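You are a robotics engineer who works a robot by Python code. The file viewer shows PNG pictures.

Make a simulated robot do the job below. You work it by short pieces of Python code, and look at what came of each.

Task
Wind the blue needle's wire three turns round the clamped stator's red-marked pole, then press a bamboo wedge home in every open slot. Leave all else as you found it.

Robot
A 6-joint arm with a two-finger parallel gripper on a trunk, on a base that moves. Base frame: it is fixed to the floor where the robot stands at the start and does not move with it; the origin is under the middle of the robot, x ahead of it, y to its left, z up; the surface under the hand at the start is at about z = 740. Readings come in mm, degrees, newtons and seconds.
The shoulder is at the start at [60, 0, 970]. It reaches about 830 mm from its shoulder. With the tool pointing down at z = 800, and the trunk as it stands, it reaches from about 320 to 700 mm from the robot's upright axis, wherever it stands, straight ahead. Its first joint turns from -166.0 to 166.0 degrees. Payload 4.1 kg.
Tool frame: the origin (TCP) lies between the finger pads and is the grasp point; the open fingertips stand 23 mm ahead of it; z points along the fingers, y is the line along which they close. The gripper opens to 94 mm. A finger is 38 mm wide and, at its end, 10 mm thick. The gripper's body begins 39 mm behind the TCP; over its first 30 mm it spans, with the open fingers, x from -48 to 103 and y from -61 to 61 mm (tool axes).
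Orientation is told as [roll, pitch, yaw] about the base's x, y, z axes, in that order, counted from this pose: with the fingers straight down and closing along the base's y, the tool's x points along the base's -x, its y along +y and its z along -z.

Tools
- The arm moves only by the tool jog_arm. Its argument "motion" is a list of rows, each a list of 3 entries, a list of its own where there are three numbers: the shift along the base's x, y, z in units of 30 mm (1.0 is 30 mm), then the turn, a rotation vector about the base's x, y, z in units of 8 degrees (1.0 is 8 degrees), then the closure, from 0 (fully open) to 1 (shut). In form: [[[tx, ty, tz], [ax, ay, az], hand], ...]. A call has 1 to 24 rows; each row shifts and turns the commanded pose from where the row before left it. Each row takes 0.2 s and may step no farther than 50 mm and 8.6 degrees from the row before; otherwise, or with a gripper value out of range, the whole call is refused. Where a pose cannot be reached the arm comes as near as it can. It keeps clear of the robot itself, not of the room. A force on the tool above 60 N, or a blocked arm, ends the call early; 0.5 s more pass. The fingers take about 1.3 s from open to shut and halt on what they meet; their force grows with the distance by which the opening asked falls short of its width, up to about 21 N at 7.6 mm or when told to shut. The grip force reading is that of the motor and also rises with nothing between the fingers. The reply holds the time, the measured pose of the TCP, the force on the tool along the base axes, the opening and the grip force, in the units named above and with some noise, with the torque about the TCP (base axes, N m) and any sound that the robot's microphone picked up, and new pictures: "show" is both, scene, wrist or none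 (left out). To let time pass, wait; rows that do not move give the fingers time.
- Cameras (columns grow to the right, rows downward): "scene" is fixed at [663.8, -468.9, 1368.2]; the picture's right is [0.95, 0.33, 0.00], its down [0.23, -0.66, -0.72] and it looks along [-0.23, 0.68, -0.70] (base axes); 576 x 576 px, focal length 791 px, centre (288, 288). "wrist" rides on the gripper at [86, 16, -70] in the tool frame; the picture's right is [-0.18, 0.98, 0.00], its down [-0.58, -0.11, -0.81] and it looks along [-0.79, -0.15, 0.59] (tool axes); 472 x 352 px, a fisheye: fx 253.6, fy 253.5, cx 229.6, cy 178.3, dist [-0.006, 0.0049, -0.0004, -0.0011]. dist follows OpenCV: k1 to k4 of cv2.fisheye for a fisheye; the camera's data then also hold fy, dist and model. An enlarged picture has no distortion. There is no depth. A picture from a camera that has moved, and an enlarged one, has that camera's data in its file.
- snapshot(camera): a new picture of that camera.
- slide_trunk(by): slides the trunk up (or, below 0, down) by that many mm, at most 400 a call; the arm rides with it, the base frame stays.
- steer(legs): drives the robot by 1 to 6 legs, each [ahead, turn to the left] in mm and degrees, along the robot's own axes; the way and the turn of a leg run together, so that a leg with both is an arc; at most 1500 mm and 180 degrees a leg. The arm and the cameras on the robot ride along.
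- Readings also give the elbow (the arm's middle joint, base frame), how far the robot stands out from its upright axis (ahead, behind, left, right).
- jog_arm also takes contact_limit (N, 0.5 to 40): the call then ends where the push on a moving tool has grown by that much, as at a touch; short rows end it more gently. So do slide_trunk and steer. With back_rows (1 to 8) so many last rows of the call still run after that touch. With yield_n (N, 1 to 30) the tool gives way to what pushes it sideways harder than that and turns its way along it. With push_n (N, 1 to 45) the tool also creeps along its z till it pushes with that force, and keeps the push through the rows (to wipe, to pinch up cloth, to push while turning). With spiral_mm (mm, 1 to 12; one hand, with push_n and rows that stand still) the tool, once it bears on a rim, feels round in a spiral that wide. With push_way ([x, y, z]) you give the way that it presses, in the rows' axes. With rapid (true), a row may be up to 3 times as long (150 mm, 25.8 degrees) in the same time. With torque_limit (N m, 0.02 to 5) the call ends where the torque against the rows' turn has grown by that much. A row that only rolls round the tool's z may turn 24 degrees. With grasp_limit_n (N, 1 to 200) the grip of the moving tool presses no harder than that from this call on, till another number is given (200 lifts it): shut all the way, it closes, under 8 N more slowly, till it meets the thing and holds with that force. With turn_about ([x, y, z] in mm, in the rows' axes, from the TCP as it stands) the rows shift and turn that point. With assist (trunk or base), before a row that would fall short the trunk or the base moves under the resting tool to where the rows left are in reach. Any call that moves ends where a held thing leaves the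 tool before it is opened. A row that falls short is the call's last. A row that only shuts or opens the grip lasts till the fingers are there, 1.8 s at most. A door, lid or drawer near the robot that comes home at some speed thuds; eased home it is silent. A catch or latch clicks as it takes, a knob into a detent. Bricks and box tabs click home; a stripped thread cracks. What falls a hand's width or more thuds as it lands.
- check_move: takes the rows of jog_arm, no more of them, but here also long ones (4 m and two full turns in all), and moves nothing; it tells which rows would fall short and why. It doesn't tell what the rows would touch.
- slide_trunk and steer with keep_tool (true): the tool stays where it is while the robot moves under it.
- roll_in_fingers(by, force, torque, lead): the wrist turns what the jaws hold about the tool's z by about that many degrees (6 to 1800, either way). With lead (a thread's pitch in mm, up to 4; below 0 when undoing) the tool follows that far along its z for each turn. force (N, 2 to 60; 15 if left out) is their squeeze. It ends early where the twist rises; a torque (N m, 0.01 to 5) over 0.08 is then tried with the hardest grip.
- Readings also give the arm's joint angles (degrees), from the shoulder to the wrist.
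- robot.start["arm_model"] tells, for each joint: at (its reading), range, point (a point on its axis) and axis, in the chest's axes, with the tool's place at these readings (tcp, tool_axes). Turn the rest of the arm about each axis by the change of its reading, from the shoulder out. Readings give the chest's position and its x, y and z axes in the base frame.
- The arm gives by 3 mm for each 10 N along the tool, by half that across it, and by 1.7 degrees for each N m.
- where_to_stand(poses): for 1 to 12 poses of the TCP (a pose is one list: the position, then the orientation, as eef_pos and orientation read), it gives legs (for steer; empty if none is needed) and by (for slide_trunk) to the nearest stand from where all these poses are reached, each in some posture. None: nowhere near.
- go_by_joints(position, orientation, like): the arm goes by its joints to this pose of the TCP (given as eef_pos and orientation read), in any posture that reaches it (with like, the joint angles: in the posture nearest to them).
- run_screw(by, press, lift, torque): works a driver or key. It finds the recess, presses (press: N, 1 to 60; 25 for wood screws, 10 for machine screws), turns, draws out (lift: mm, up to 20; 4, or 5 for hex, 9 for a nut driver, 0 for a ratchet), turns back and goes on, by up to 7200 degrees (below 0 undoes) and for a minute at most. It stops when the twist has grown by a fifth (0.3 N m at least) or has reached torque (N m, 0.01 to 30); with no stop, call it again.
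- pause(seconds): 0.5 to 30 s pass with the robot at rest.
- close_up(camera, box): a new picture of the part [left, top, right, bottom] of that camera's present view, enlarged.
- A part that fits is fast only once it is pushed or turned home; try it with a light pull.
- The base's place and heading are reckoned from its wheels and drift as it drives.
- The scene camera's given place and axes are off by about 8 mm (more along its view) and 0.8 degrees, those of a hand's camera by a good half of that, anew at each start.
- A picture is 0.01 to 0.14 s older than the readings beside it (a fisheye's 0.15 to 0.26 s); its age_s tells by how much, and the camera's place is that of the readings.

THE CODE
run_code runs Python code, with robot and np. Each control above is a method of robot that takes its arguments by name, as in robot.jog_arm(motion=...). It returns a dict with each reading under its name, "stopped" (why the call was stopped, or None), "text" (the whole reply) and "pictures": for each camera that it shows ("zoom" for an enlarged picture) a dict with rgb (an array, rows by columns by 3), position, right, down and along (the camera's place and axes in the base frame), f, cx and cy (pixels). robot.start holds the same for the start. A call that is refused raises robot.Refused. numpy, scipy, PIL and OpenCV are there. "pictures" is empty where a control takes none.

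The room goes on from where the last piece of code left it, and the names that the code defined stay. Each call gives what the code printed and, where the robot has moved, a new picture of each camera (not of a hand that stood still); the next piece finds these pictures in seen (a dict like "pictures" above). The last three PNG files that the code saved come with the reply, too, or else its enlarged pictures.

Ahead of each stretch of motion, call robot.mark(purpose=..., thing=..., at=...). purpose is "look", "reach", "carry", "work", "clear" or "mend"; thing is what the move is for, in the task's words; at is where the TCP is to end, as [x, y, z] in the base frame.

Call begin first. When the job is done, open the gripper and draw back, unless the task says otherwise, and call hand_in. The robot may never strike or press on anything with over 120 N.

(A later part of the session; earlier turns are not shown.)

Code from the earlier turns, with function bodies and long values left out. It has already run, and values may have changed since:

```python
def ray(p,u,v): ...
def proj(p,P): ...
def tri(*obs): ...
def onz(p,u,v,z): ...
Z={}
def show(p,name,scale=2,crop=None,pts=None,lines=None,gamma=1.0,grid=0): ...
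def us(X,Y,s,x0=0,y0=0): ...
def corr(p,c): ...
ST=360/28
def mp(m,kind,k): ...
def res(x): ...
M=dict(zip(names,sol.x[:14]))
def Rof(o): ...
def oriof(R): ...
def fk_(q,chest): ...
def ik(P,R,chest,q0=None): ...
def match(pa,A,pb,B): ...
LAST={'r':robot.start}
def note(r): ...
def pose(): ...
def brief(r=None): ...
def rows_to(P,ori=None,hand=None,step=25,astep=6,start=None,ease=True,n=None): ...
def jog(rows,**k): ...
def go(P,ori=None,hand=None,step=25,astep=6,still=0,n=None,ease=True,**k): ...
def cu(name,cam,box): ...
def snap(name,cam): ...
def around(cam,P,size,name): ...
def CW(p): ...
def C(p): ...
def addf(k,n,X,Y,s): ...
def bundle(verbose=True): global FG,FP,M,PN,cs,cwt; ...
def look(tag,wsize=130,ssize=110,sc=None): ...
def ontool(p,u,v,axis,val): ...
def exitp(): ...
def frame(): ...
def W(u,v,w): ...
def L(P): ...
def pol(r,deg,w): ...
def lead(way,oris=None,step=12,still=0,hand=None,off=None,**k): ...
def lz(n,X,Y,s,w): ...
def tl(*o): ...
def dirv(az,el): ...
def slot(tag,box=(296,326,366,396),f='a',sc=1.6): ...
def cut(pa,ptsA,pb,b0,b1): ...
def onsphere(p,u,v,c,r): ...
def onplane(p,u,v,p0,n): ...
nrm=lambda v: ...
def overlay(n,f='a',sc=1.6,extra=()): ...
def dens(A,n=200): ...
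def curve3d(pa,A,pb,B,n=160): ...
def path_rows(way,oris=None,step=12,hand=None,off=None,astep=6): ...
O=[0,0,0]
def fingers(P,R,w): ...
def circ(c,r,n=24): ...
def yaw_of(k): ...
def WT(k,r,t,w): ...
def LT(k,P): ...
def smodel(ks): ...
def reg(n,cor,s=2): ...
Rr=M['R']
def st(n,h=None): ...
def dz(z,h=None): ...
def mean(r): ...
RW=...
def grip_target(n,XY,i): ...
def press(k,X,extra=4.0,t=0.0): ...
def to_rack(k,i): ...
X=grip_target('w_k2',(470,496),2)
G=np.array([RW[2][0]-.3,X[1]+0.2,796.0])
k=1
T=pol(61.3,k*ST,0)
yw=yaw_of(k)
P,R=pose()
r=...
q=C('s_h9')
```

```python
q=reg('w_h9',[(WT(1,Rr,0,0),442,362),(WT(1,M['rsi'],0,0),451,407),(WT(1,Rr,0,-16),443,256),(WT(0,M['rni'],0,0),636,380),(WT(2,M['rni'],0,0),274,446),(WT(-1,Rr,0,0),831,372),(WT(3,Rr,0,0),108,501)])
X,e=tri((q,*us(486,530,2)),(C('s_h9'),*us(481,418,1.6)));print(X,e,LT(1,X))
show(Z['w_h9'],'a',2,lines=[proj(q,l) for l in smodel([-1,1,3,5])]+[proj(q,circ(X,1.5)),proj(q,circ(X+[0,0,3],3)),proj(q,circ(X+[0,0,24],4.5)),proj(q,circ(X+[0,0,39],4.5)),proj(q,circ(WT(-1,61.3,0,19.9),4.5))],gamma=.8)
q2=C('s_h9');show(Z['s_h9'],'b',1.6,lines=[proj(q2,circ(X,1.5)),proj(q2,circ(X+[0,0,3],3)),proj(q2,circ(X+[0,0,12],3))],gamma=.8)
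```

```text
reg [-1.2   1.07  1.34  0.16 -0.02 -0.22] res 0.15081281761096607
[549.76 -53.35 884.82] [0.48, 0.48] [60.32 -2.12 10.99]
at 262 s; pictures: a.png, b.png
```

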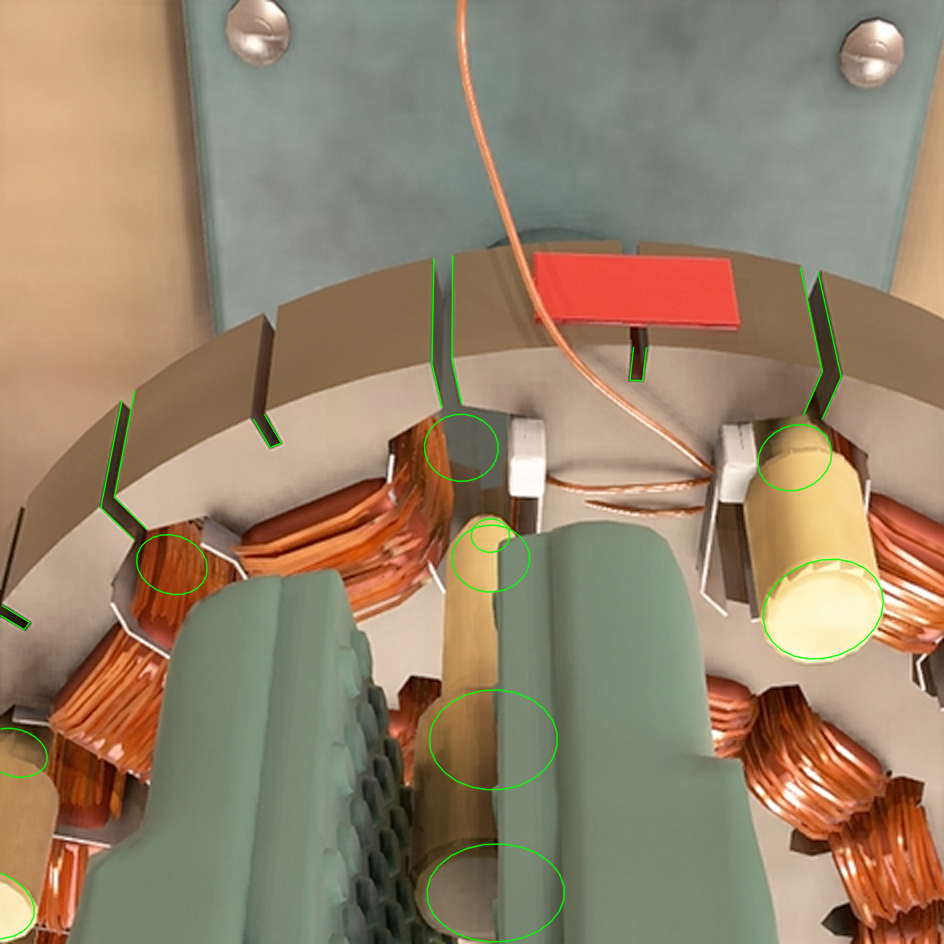

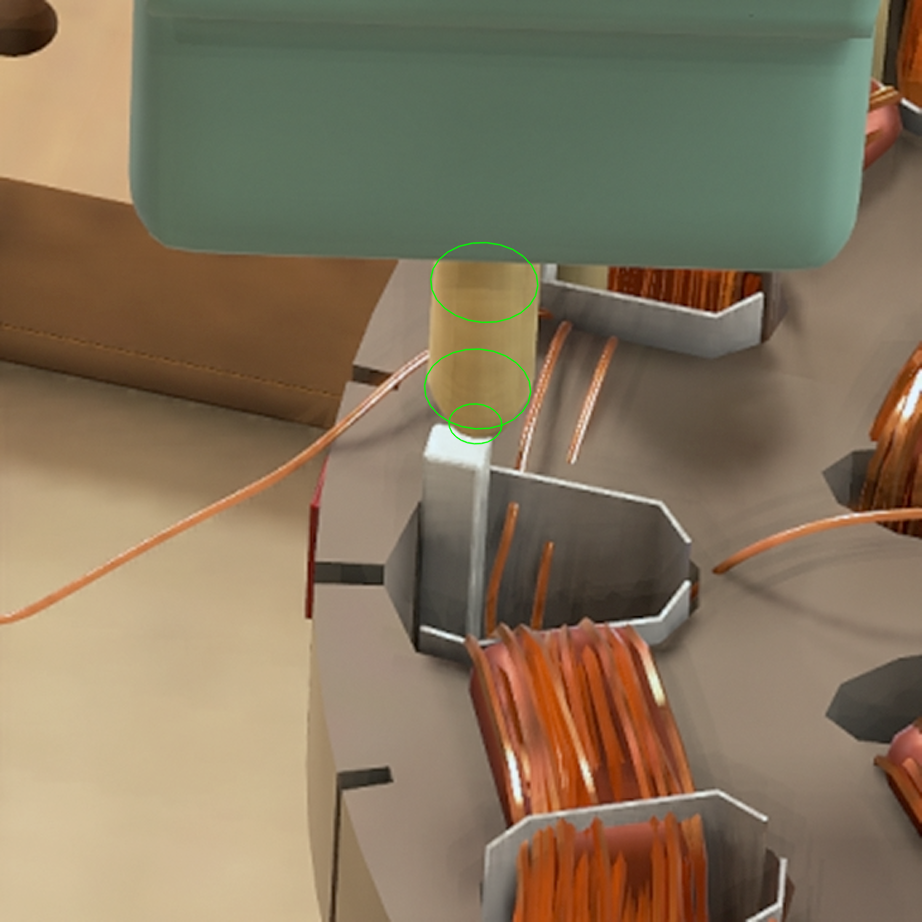

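```python
r=press(1,X,extra=4.8,t=-0.2)
for _ in range(2): around('wrist',T+[0,0,5],110,'w_h10')
show(Z['w_h10'],'a',2,gamma=.8)
```

```text
t 264.3 pos [548.2, -55.2, 906.6] ori [0.1, -0.4, 16.8] F [2.4, 1.6, 8.4] w 8.4 g 21.3 q [6.8, 24.5, 0.0, 57.7, 0.3, 97.6, -23.5] stop None
['mean force: [2.45, 1.11, 9.18]', 'heard: snap'] sank 30.899999999999977 expected 29.99182281710273
at 264 s; pictures: scene, wrist, a.png
```

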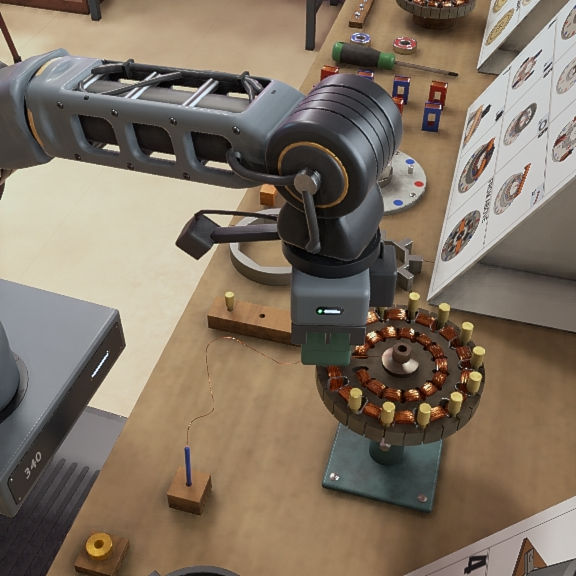

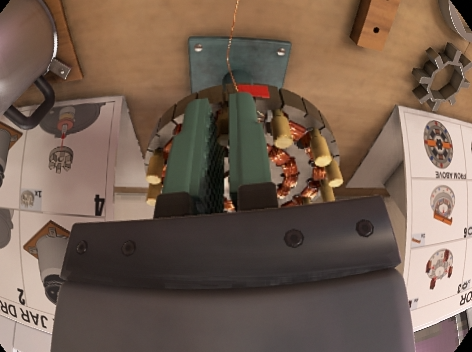

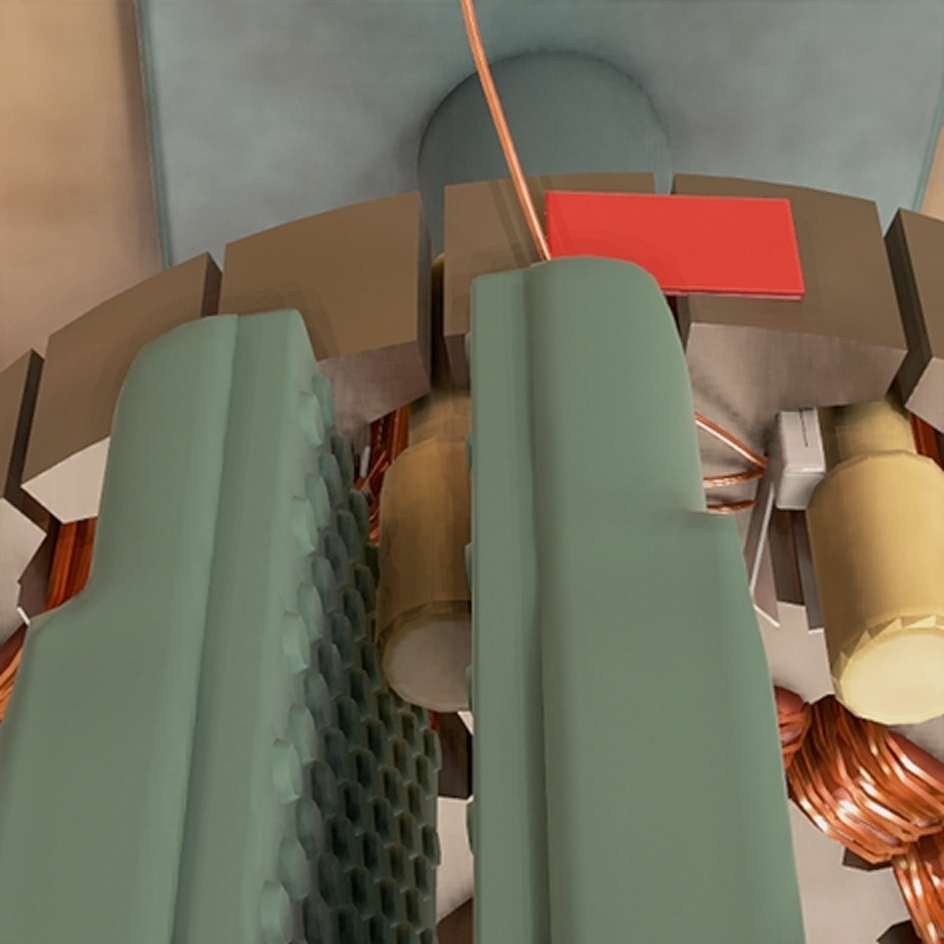

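```python
z0=pose()[0][2]
r=jog(dz(2.5)+dz(2.3)+dz(1.4)+st(2));brief(r);print(mean(r))
if r['force'][2]<-1.8 and r['eef_pos'][2]<z0+2:
    P,R=pose();yw=yaw_of(1);i=1
    robot.mark(purpose='clear',thing='bamboo wedge',at=[float(P[0]),float(P[1]),926.0])
    r=jog([[[0,0,0],[0,0,0],0.835]]);brief(r)
    G=RW[i]+[-0.5,-0.5,0]
    robot.mark(purpose='reach',thing='bamboo wedge',at=[float(G[0]),float(G[1]),795.5])
    P,R=pose();e=(G-P);e[2]=0
    way=[P+[0,0,18],P+e*.11+[0,0,26],np.r_[(P+e*.74)[:2],905],[G[0]+1,G[1]-.5,846],[G[0],G[1],817]]
    r=lead(way,[[0,0,yw],[0,0,yw*.9],[0,0,yw*.25],[0,0,0],[0,0,0]],step=22,off=O,hand=0.8)
    for _ in range(2): around('wrist',RW[i],110,'w_k1')
    show(Z['w_k1'],'b',2)
    around('scene',RW[i]+[0,0,10],64,'s_k1');P,R=pose();q=C('s_k1')
    show(Z['s_k1'],'c',1.6,lines=[proj(q,np.array(l)) for l in fingers(P,R,r['width'])])
    around('scene',W(48,-12,10),96,'s_cc1');q=C('s_cc1');show(Z['s_cc1'],'a',1.6,gamma=.8,lines=[proj(q,circ(WT(k,61.3,0,19.9),4.5)) for k in(-5,-3,-1,1)])
```

```text
t 265.4 pos [548.4, -55.3, 906.7] ori [0.4, -0.2, 16.8] F [1.6, 3.0, -1.7] w 8.4 g 20.5 q [6.8, 24.7, 0.0, 57.3, 0.4, 98.1, -23.6] stop None
['mean force: [1.16, 2.88, -1.64]']
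at 265 s; pictures: scene, wrist
```

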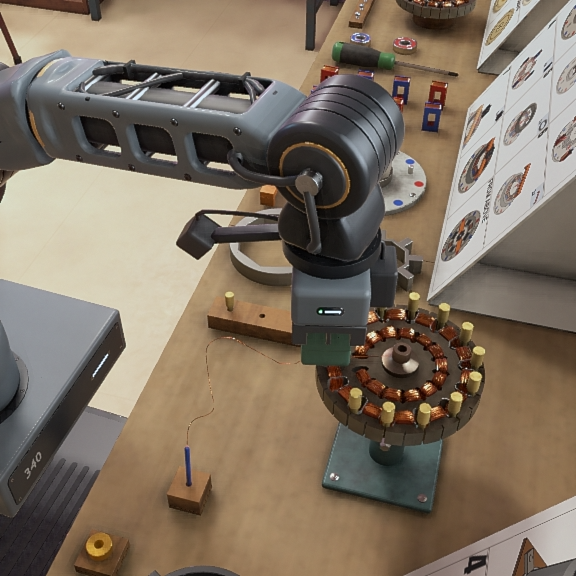

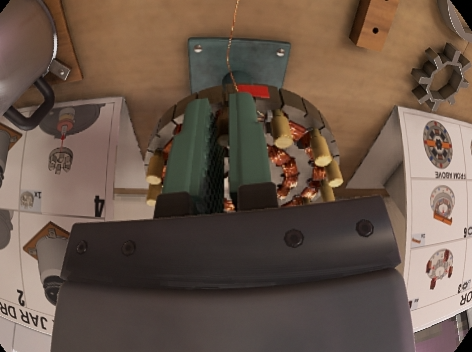

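```python
r=jog(dz(0.9)+st(2));brief(r);print(mean(r))
if r['force'][2]<-2.5 and r['eef_pos'][2]<z0+2.2:
    P,R=pose();yw=yaw_of(1);i=1
    robot.mark(purpose='clear',thing='bamboo wedge',at=[float(P[0]),float(P[1]),926.0])
    r=jog([[[0,0,0],[0,0,0],0.835]]);brief(r)
    G=RW[i]+[-0.5,-0.5,0]
    robot.mark(purpose='reach',thing='bamboo wedge',at=[float(G[0]),float(G[1]),795.5])
    P,R=pose();e=(G-P);e[2]=0
    way=[P+[0,0,18],P+e*.11+[0,0,26],np.r_[(P+e*.74)[:2],905],[G[0]+1,G[1]-.5,846],[G[0],G[1],817]]
    r=lead(way,[[0,0,yw],[0,0,yw*.9],[0,0,yw*.25],[0,0,0],[0,0,0]],step=22,off=O,hand=0.8)
    for _ in range(2): around('wrist',RW[i],110,'w_k1')
    show(Z['w_k1'],'b',2)
    around('scene',RW[i]+[0,0,10],64,'s_k1');P,R=pose();q=C('s_k1')
    show(Z['s_k1'],'c',1.6,lines=[proj(q,np.array(l)) for l in fingers(P,R,r['width'])])
    around('scene',W(48,-12,10),96,'s_cc1');q=C('s_cc1');show(Z['s_cc1'],'a',1.6,gamma=.8,lines=[proj(q,circ(WT(k,61.3,0,19.9),4.5)) for k in(-5,-3,-1,1)])
```

```text
t 266.1 pos [548.4, -55.3, 906.7] ori [0.4, -0.1, 16.8] F [1.6, 3.8, -2.2] w 8.4 g 20.9 q [6.8, 24.7, 0.0, 57.2, 0.4, 98.2, -23.6] stop None
['mean force: [0.94, 3.42, -3.87]']
at 266 s; pictures: scene, wrist
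```

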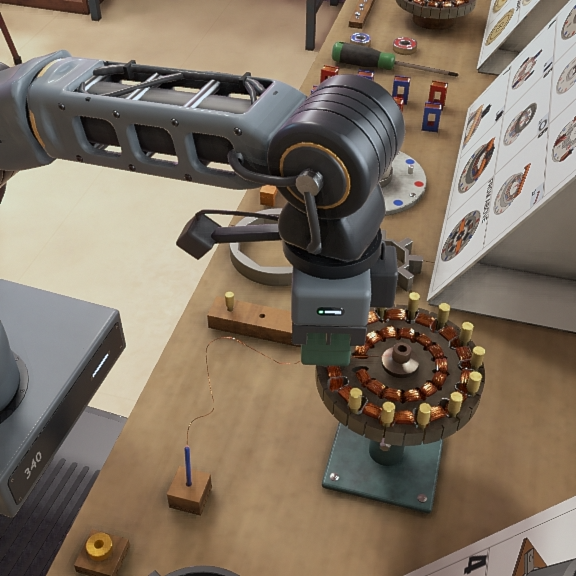

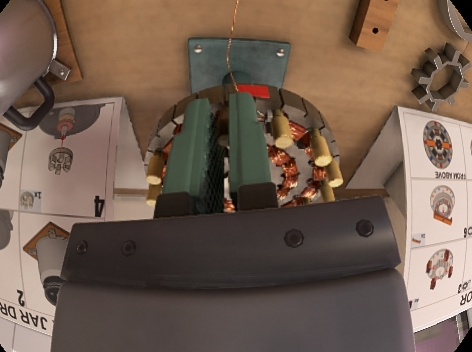

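```python
P,R=pose();yw=yaw_of(1);i=1
robot.mark(purpose='clear',thing='bamboo wedge',at=[float(P[0]),float(P[1]),926.0])
r=jog([[[0,0,0],[0,0,0],0.83]]);brief(r)
G=RW[i]+[-0.5,-0.5,0]
robot.mark(purpose='reach',thing='bamboo wedge',at=[float(G[0]),float(G[1]),795.5])
P,R=pose();e=(G-P);e[2]=0
way=[P+[0,0,18],P+e*.11+[0,0,26],np.r_[(P+e*.74)[:2],905],[G[0]+1,G[1]-.5,846],[G[0],G[1],817]]
r=lead(way,[[0,0,yw],[0,0,yw*.9],[0,0,yw*.25],[0,0,0],[0,0,0]],step=22,off=O,hand=0.8)
for _ in range(2): around('wrist',RW[i],110,'w_k1')
show(Z['w_k1'],'b',2)
around('scene',RW[i]+[0,0,10],64,'s_k1');P,R=pose();q=C('s_k1')
show(Z['s_k1'],'c',1.6,lines=[proj(q,np.array(l)) for l in fingers(P,R,r['width'])])
around('scene',W(48,-12,10),96,'s_cc1');q=C('s_cc1');show(Z['s_cc1'],'a',1.6,gamma=.8,lines=[proj(q,circ(WT(k,61.3,0,19.9),4.5)) for k in(-5,-3,-1,1)])
```

```text
t 267.5 pos [548.4, -55.1, 906.6] ori [0.3, 0.1, 16.9] F [0.1, -0.6, -0.6] w 16.0 g 0.1 q [6.7, 24.7, 0.0, 57.3, 0.2, 98.1, -23.4] stop None
t 270.7 pos [405.3, 72.1, 820.3] ori [0.1, -0.2, -0.2] F [1.3, -0.5, -0.3] w 19.1 g 0.0 q [-11.6, -3.5, 0.0, 108.1, 0.0, 75.2, 11.7] stop None
exit local [ 175.3  -121.87  -51.45] base [425.29  72.03 822.37]
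at 271 s; pictures: scene, wrist, b.png, c.png, a.png
```

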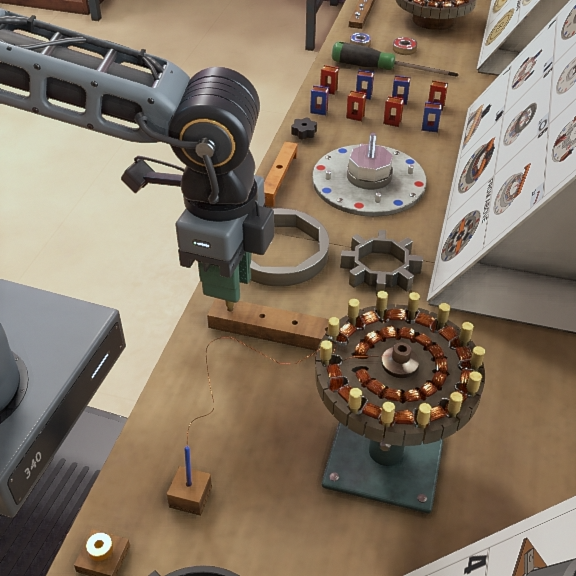

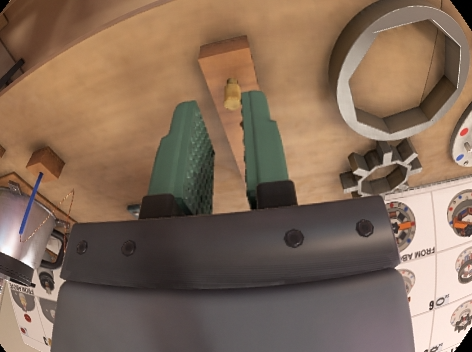

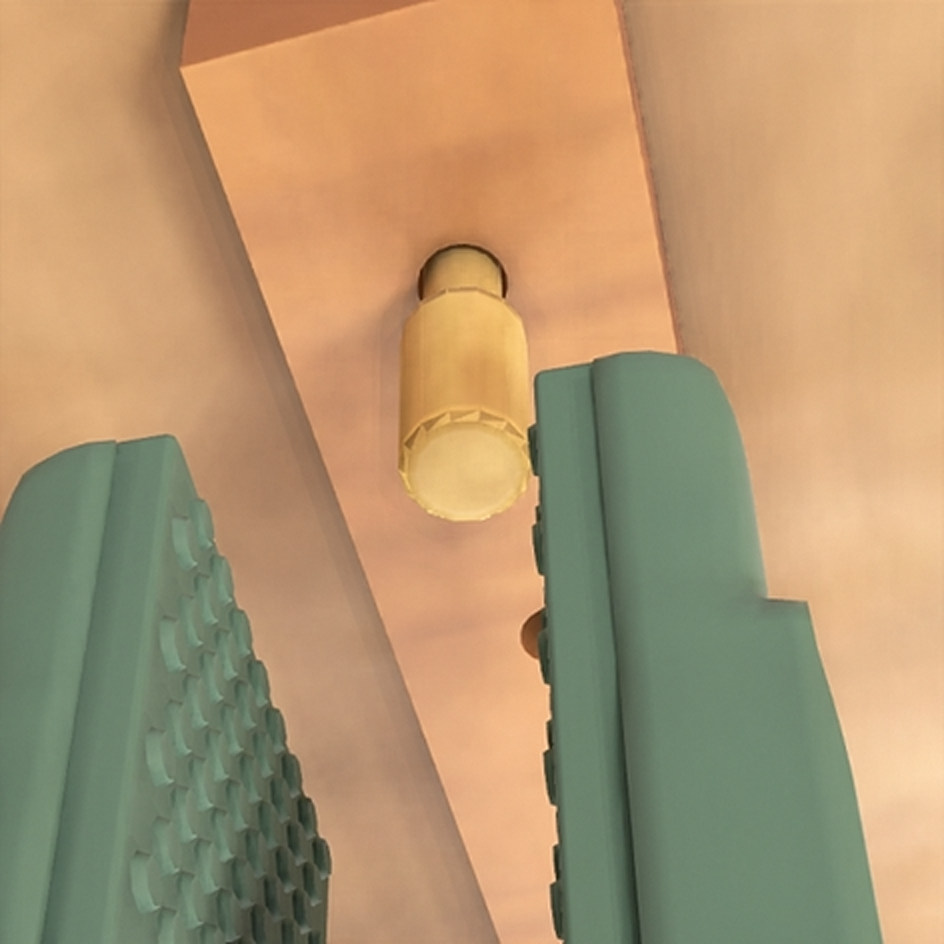

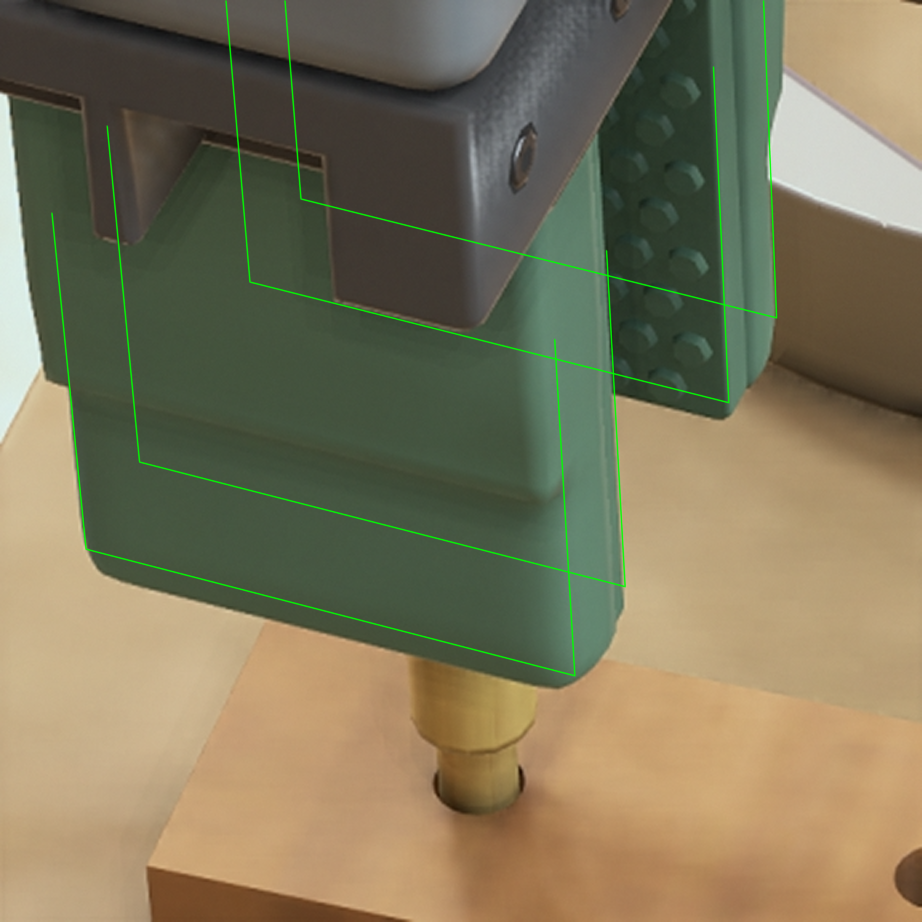

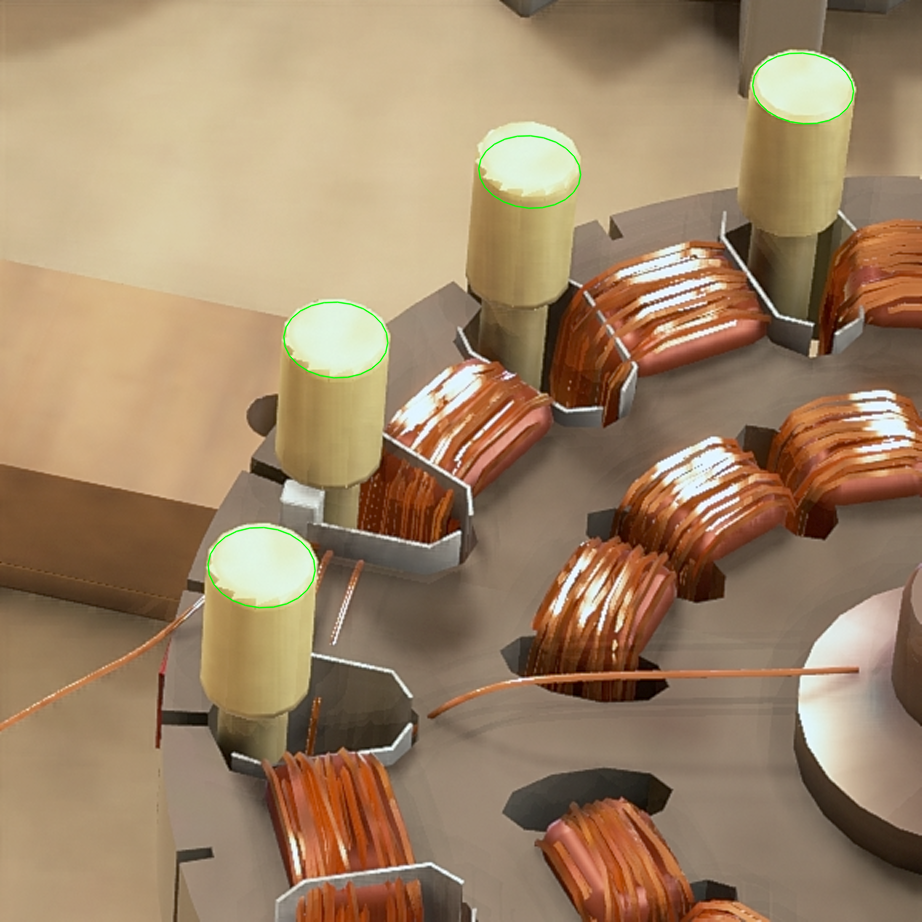

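```python
X=grip_target('w_k1',(464,466),1)
P,R=pose()
G=np.array([RW[1][0]-.3,X[1]+0.6,796.0]);print(G,G-P)
robot.mark(purpose='reach',thing='bamboo wedge',at=[float(x) for x in G])
d=G-P
rows=[[list(map(float,np.r_[d[:2]*a,d[2]*b]/30)),[0,0,0],0.8] for a,b in((.6,.15),(.4,.35),(0,.35),(0,.15))]
r=jog(rows+st(1,1.0));brief(r)
for _ in range(2): around('wrist',RW[1],110,'w_g1')
show(Z['w_g1'],'c',2)
```

```text
head [403.04  74.23 782.  ] tool [ 2.4   2.06 38.3 ] scene [406.42  74.07 782.3 ]
[406.12  74.83 796.  ] [  0.82   2.73 -24.3 ]
t 272.5 pos [406.7, 73.1, 794.9] ori [0.0, -0.1, -0.2] F [0.5, 0.1, -0.4] w 8.0 g 21.1 q [-12.0, -2.4, 0.0, 111.1, 0.0, 71.2, 12.1] stop None
at 273 s; pictures: scene, wrist, c.png
```

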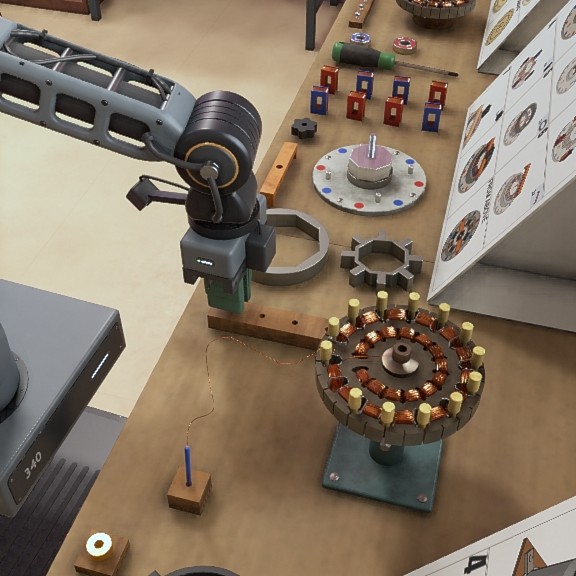

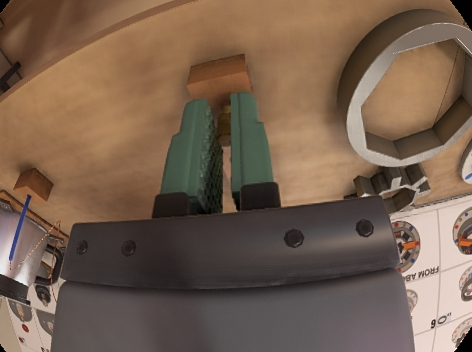

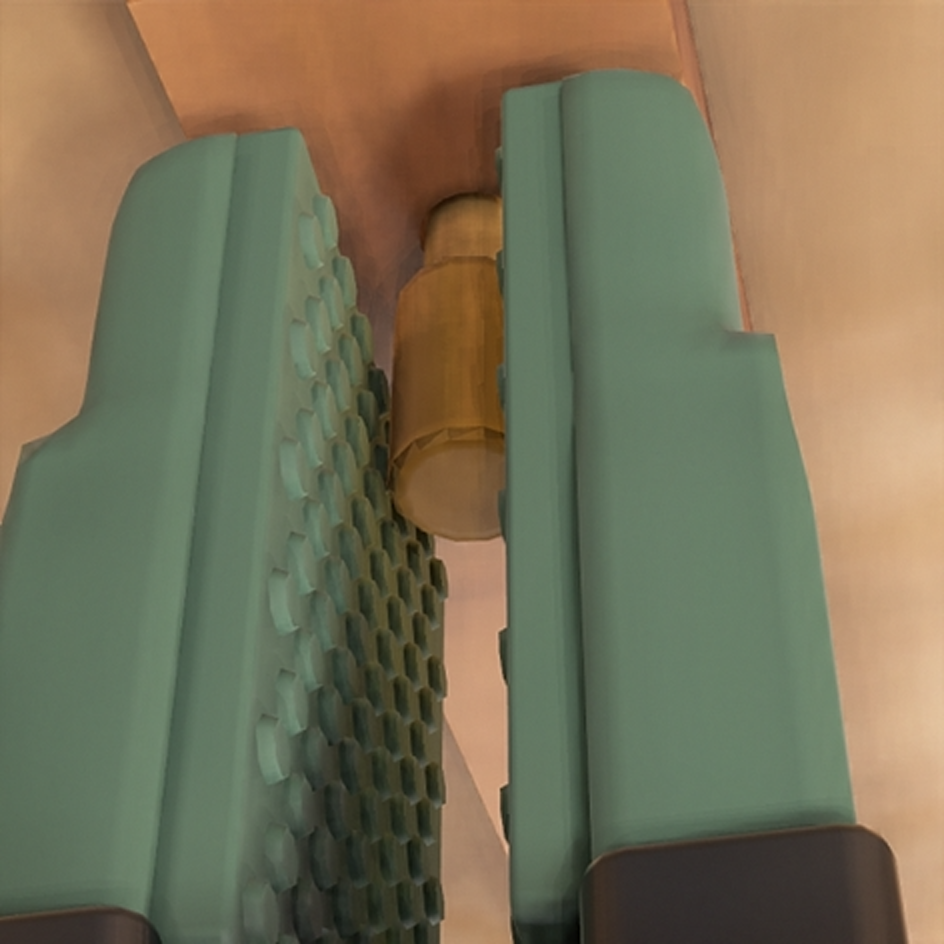

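```python
k=3;T=pol(61.3,k*ST,0);yw=yaw_of(k)
robot.mark(purpose='carry',thing='bamboo wedge',at=[float(T[0]),float(T[1]),907.0])
P,R=pose()
r=lead([[P[0],P[1],P[2]+14],[P[0],P[1],P[2]+30],[430,48,903],[488,-30,943],[534,-76,942],[T[0]-.5,T[1]-1,937]],[[0,0,0],[0,0,0],[0,0,yw*.22],[0,0,yw*.62],[0,0,yw*.9],[0,0,yw]],step=21,off=O)
for _ in range(2): around('wrist',T+[0,0,10],110,'w_h11')
show(Z['w_h11'],'a',2,gamma=.8)
around('scene',T+[0,0,10],64,'s_h11');q=C('s_h11');show(Z['s_h11'],'b',1.6,gamma=.8,lines=[proj(q,l) for l in smodel([-1,1,3,5])])
```

```text
t 276.2 pos [561.9, -81.1, 938.7] ori [-0.1, -0.2, 42.3] F [0.0, 0.7, 0.3] w 8.0 g 21.0 q [9.2, 33.0, 0.0, 38.6, 0.1, 108.2, -51.5] stop None
exit local [33.34 27.37 66.95] base [576.69 -67.64 940.77]
at 276 s; pictures: scene, wrist, a.png, b.png
```

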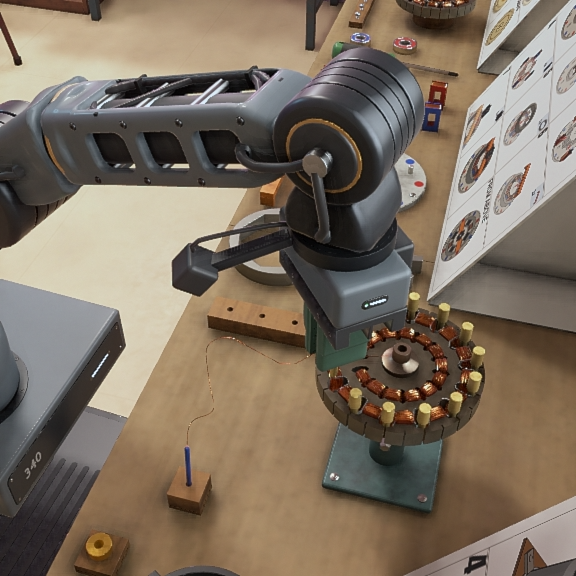

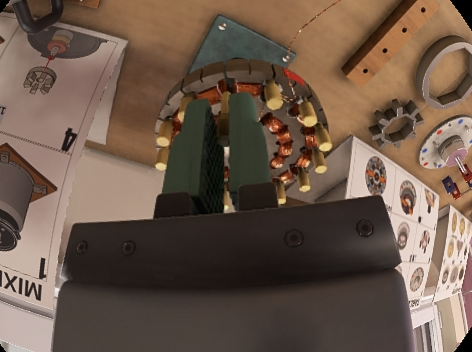

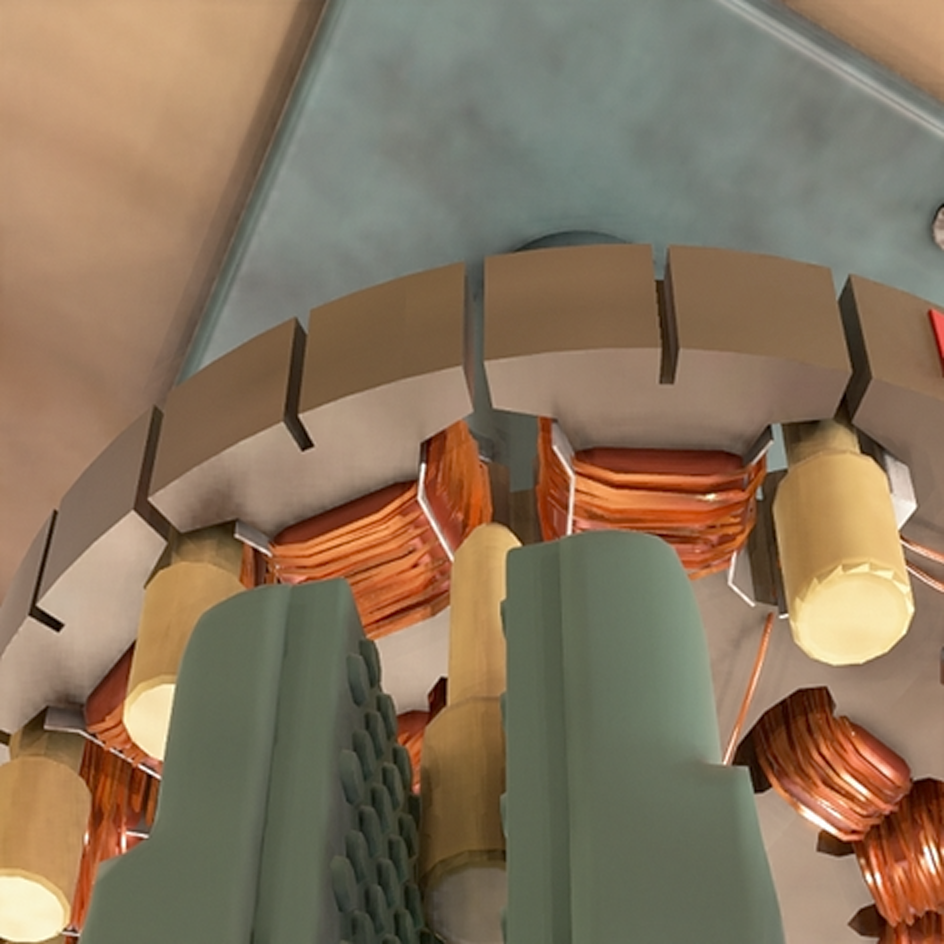

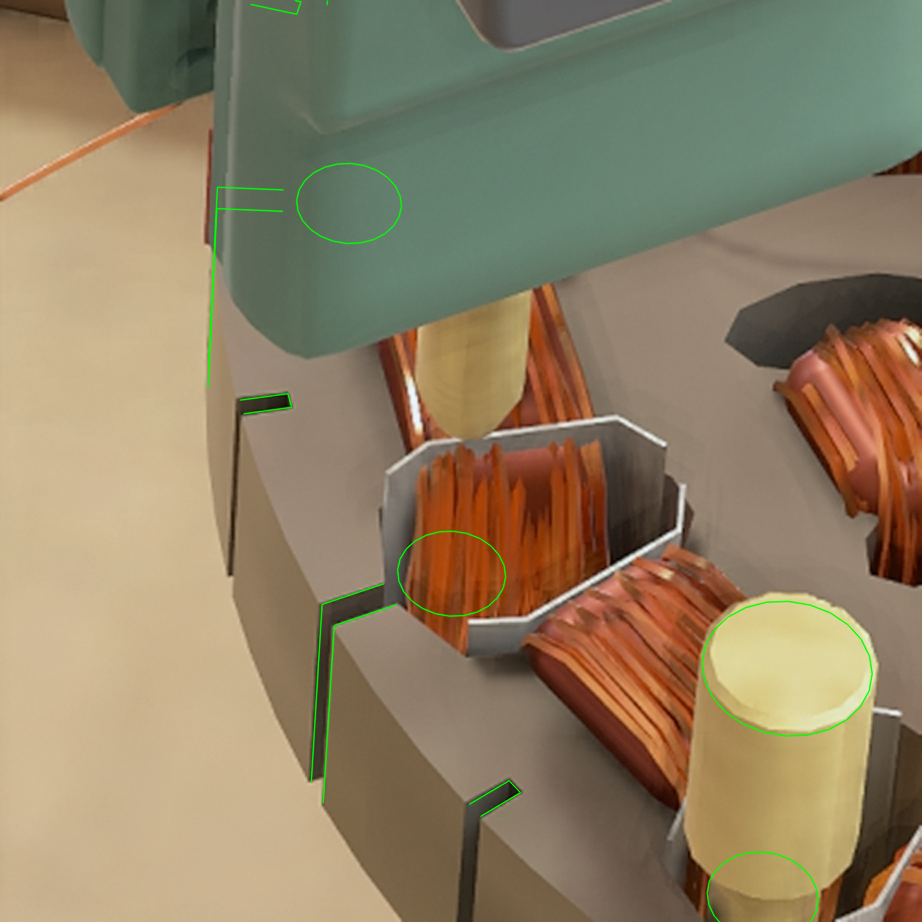

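```python
q=reg('w_h11',[(WT(3,Rr,0,0),474,365),(WT(3,M['rsi'],0,0),483,410),(WT(3,Rr,0,-16),475,259),(WT(2,M['rni'],0,0),667,383),(WT(4,M['rni'],0,0),308,448),(WT(1,Rr,0,0),861,375),(WT(5,Rr,0,0),142,503)])
X,e=tri((q,*us(490,537,2)),(C('s_h11'),*us(468,418,1.6)));l=LT(3,X);print(X,e,l)
if max(e)<0.7 and abs(l[0]-61.3)<2.5 and abs(l[1])<2.5:
    r=press(3,X,extra=4.8)
    for _ in range(2): around('wrist',T+[0,0,5],110,'w_h12')
    show(Z['w_h12'],'a',2,gamma=.8)
```

```text
reg [ 0.12 -1.15  0.42  0.06 -0.03 -0.27] res 0.15702097293175668
[562.8  -79.37 886.55] [0.6, 0.6] [61.29 -0.06 12.72]
t 279.1 pos [562.4, -79.8, 905.5] ori [-0.4, -0.4, 42.3] F [1.9, -0.3, 9.3] w 8.0 g 21.1 q [9.1, 28.6, 0.0, 51.5, 0.1, 99.4, -51.3] stop None
['mean force: [2.36, -0.56, 9.25]', 'heard: snap'] sank 33.200000000000045 expected 31.723601976791315
at 279 s; pictures: scene, wrist, a.png
```

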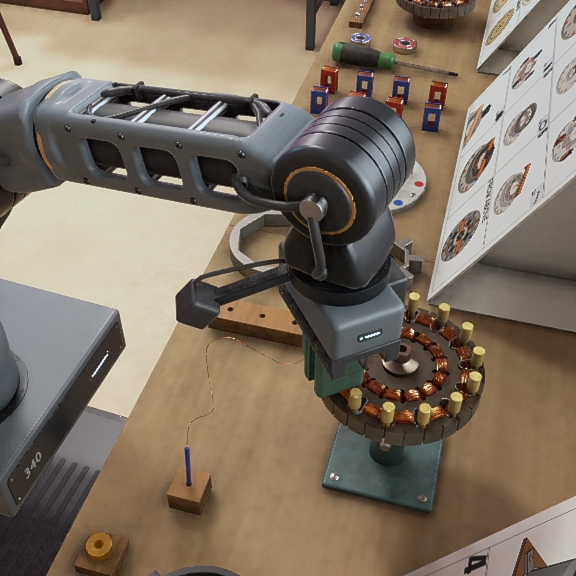

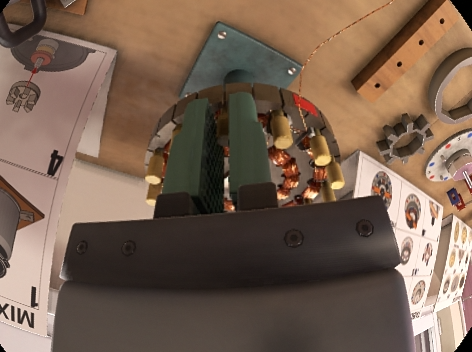

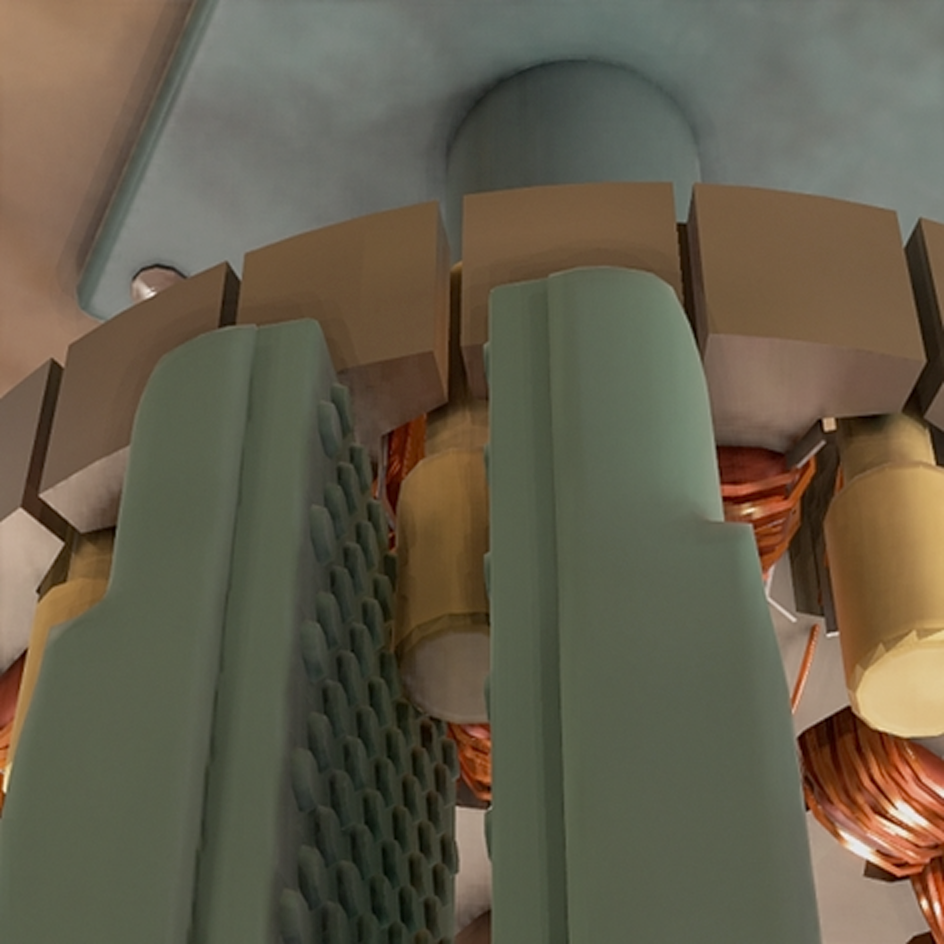

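```python
z0=pose()[0][2]
r=jog(dz(2.6)+dz(2.5)+dz(1.6)+st(2));brief(r);print(mean(r))
for _ in range(2): around('wrist',T+[0,0,5],110,'w_h13')
show(Z['w_h13'],'a',2,gamma=.8)
```

```text
t 280.2 pos [562.6, -79.8, 905.6] ori [-0.1, -0.1, 42.3] F [-2.2, -0.4, -6.2] w 8.0 g 21.6 q [9.1, 29.0, 0.0, 50.8, 0.1, 100.1, -51.3] stop None
['mean force: [-0.72, 0.27, -4.81]']
at 280 s; pictures: scene, wrist, a.png
```

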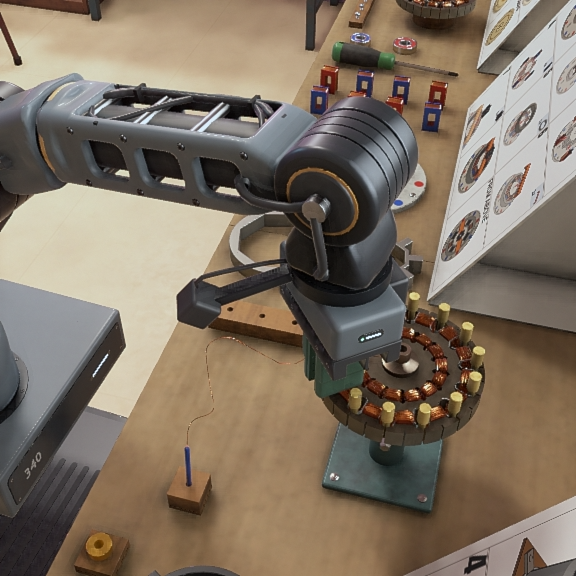

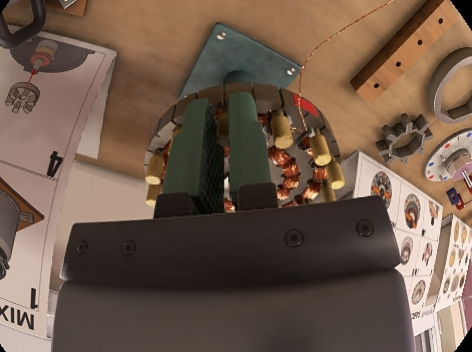

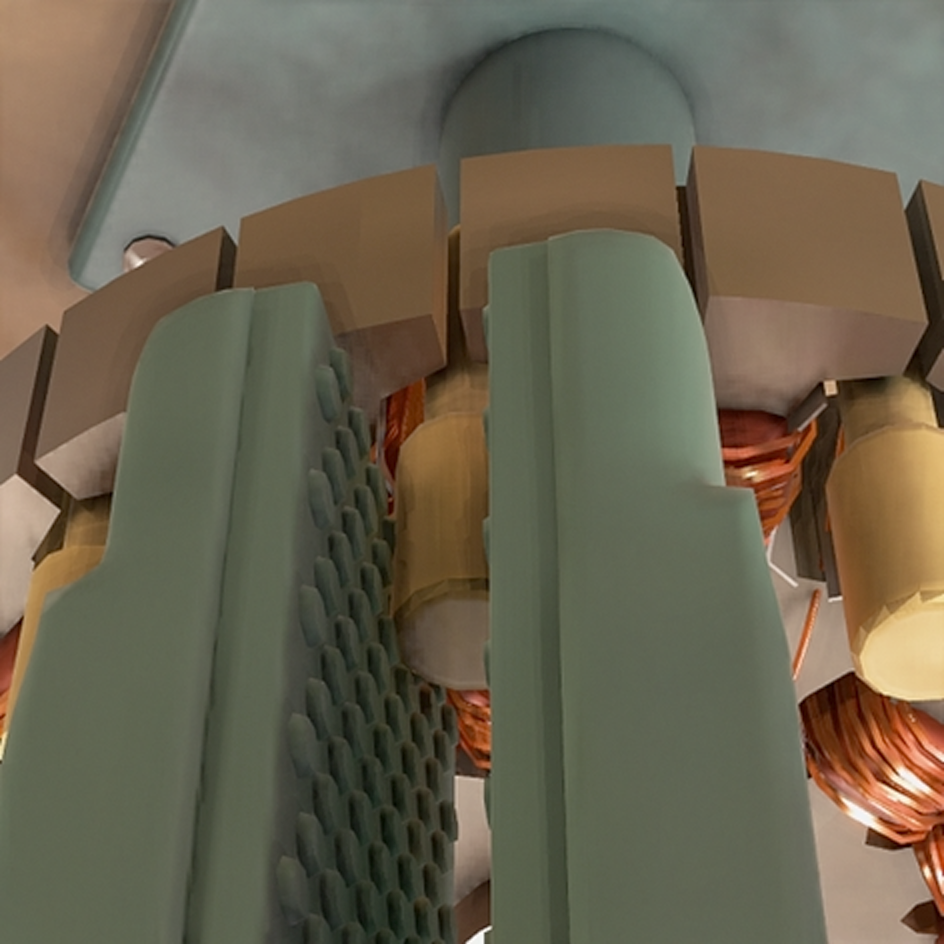

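```python
P,R=pose();yw=yaw_of(3)
robot.mark(purpose='clear',thing='bamboo wedge',at=[float(P[0]),float(P[1]),926.0])
r=jog([[[0,0,0],[0,0,0],0.835]]);brief(r)
T=pol(61.3,-3*ST,0)
robot.mark(purpose='reach',thing='bamboo wedge',at=[float(T[0]),float(T[1]),918.0])
P,R=pose()
rows=path_rows([P+[0,0,18],[P[0]-3,P[1]+12,932],[T[0]-1,T[1]-16,932],[T[0],T[1],925]],[[0,0,yw],[0,0,yw-10],[0,0,-6],[0,0,-15]],step=14,hand=0.835,off=O)
zc=P[2]+np.cumsum([r_[0][2]*30 for r_ in rows])
for r_,z,j in zip(rows,zc,range(len(rows))):
    if j>=4: r_[2]=1.0
print(len(rows),zc.round())
r=jog(rows);brief(r)
for _ in range(2): around('scene',W(45,0,10),110,'s_cc2')
q=C('s_cc2');P,R=pose();show(Z['s_cc2'],'a',1.6,gamma=.8,lines=[proj(q,circ(WT(k,61.3,0,19.9),4.5)) for k in(-5,-3,-1,1,3,5)]+[proj(q,np.array(l)) for l in fingers(P,R,0)])
around('wrist',T+[0,0,20],110,'w_p1');show(Z['w_p1'],'b',2,gamma=.8)
```

```text
t 281.6 pos [562.6, -79.8, 905.5] ori [-0.2, -0.2, 42.3] F [-0.4, -0.5, -0.2] w 15.1 g 0.0 q [9.1, 28.8, 0.0, 51.1, 0.1, 99.9, -51.3] stop None
12 [914. 925. 931. 932. 932. 932. 932. 932. 932. 932. 928. 925.]
t 284.4 pos [557.8, -2.6, 928.2] ori [-0.2, 0.2, -15.3] F [-0.8, -0.2, -0.2] w 0.0 g 16.2 q [0.4, 28.3, 0.0, 48.0, -0.1, 104.0, 14.9] stop None
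at 284 s; pictures: scene, wrist, a.png, b.png
```

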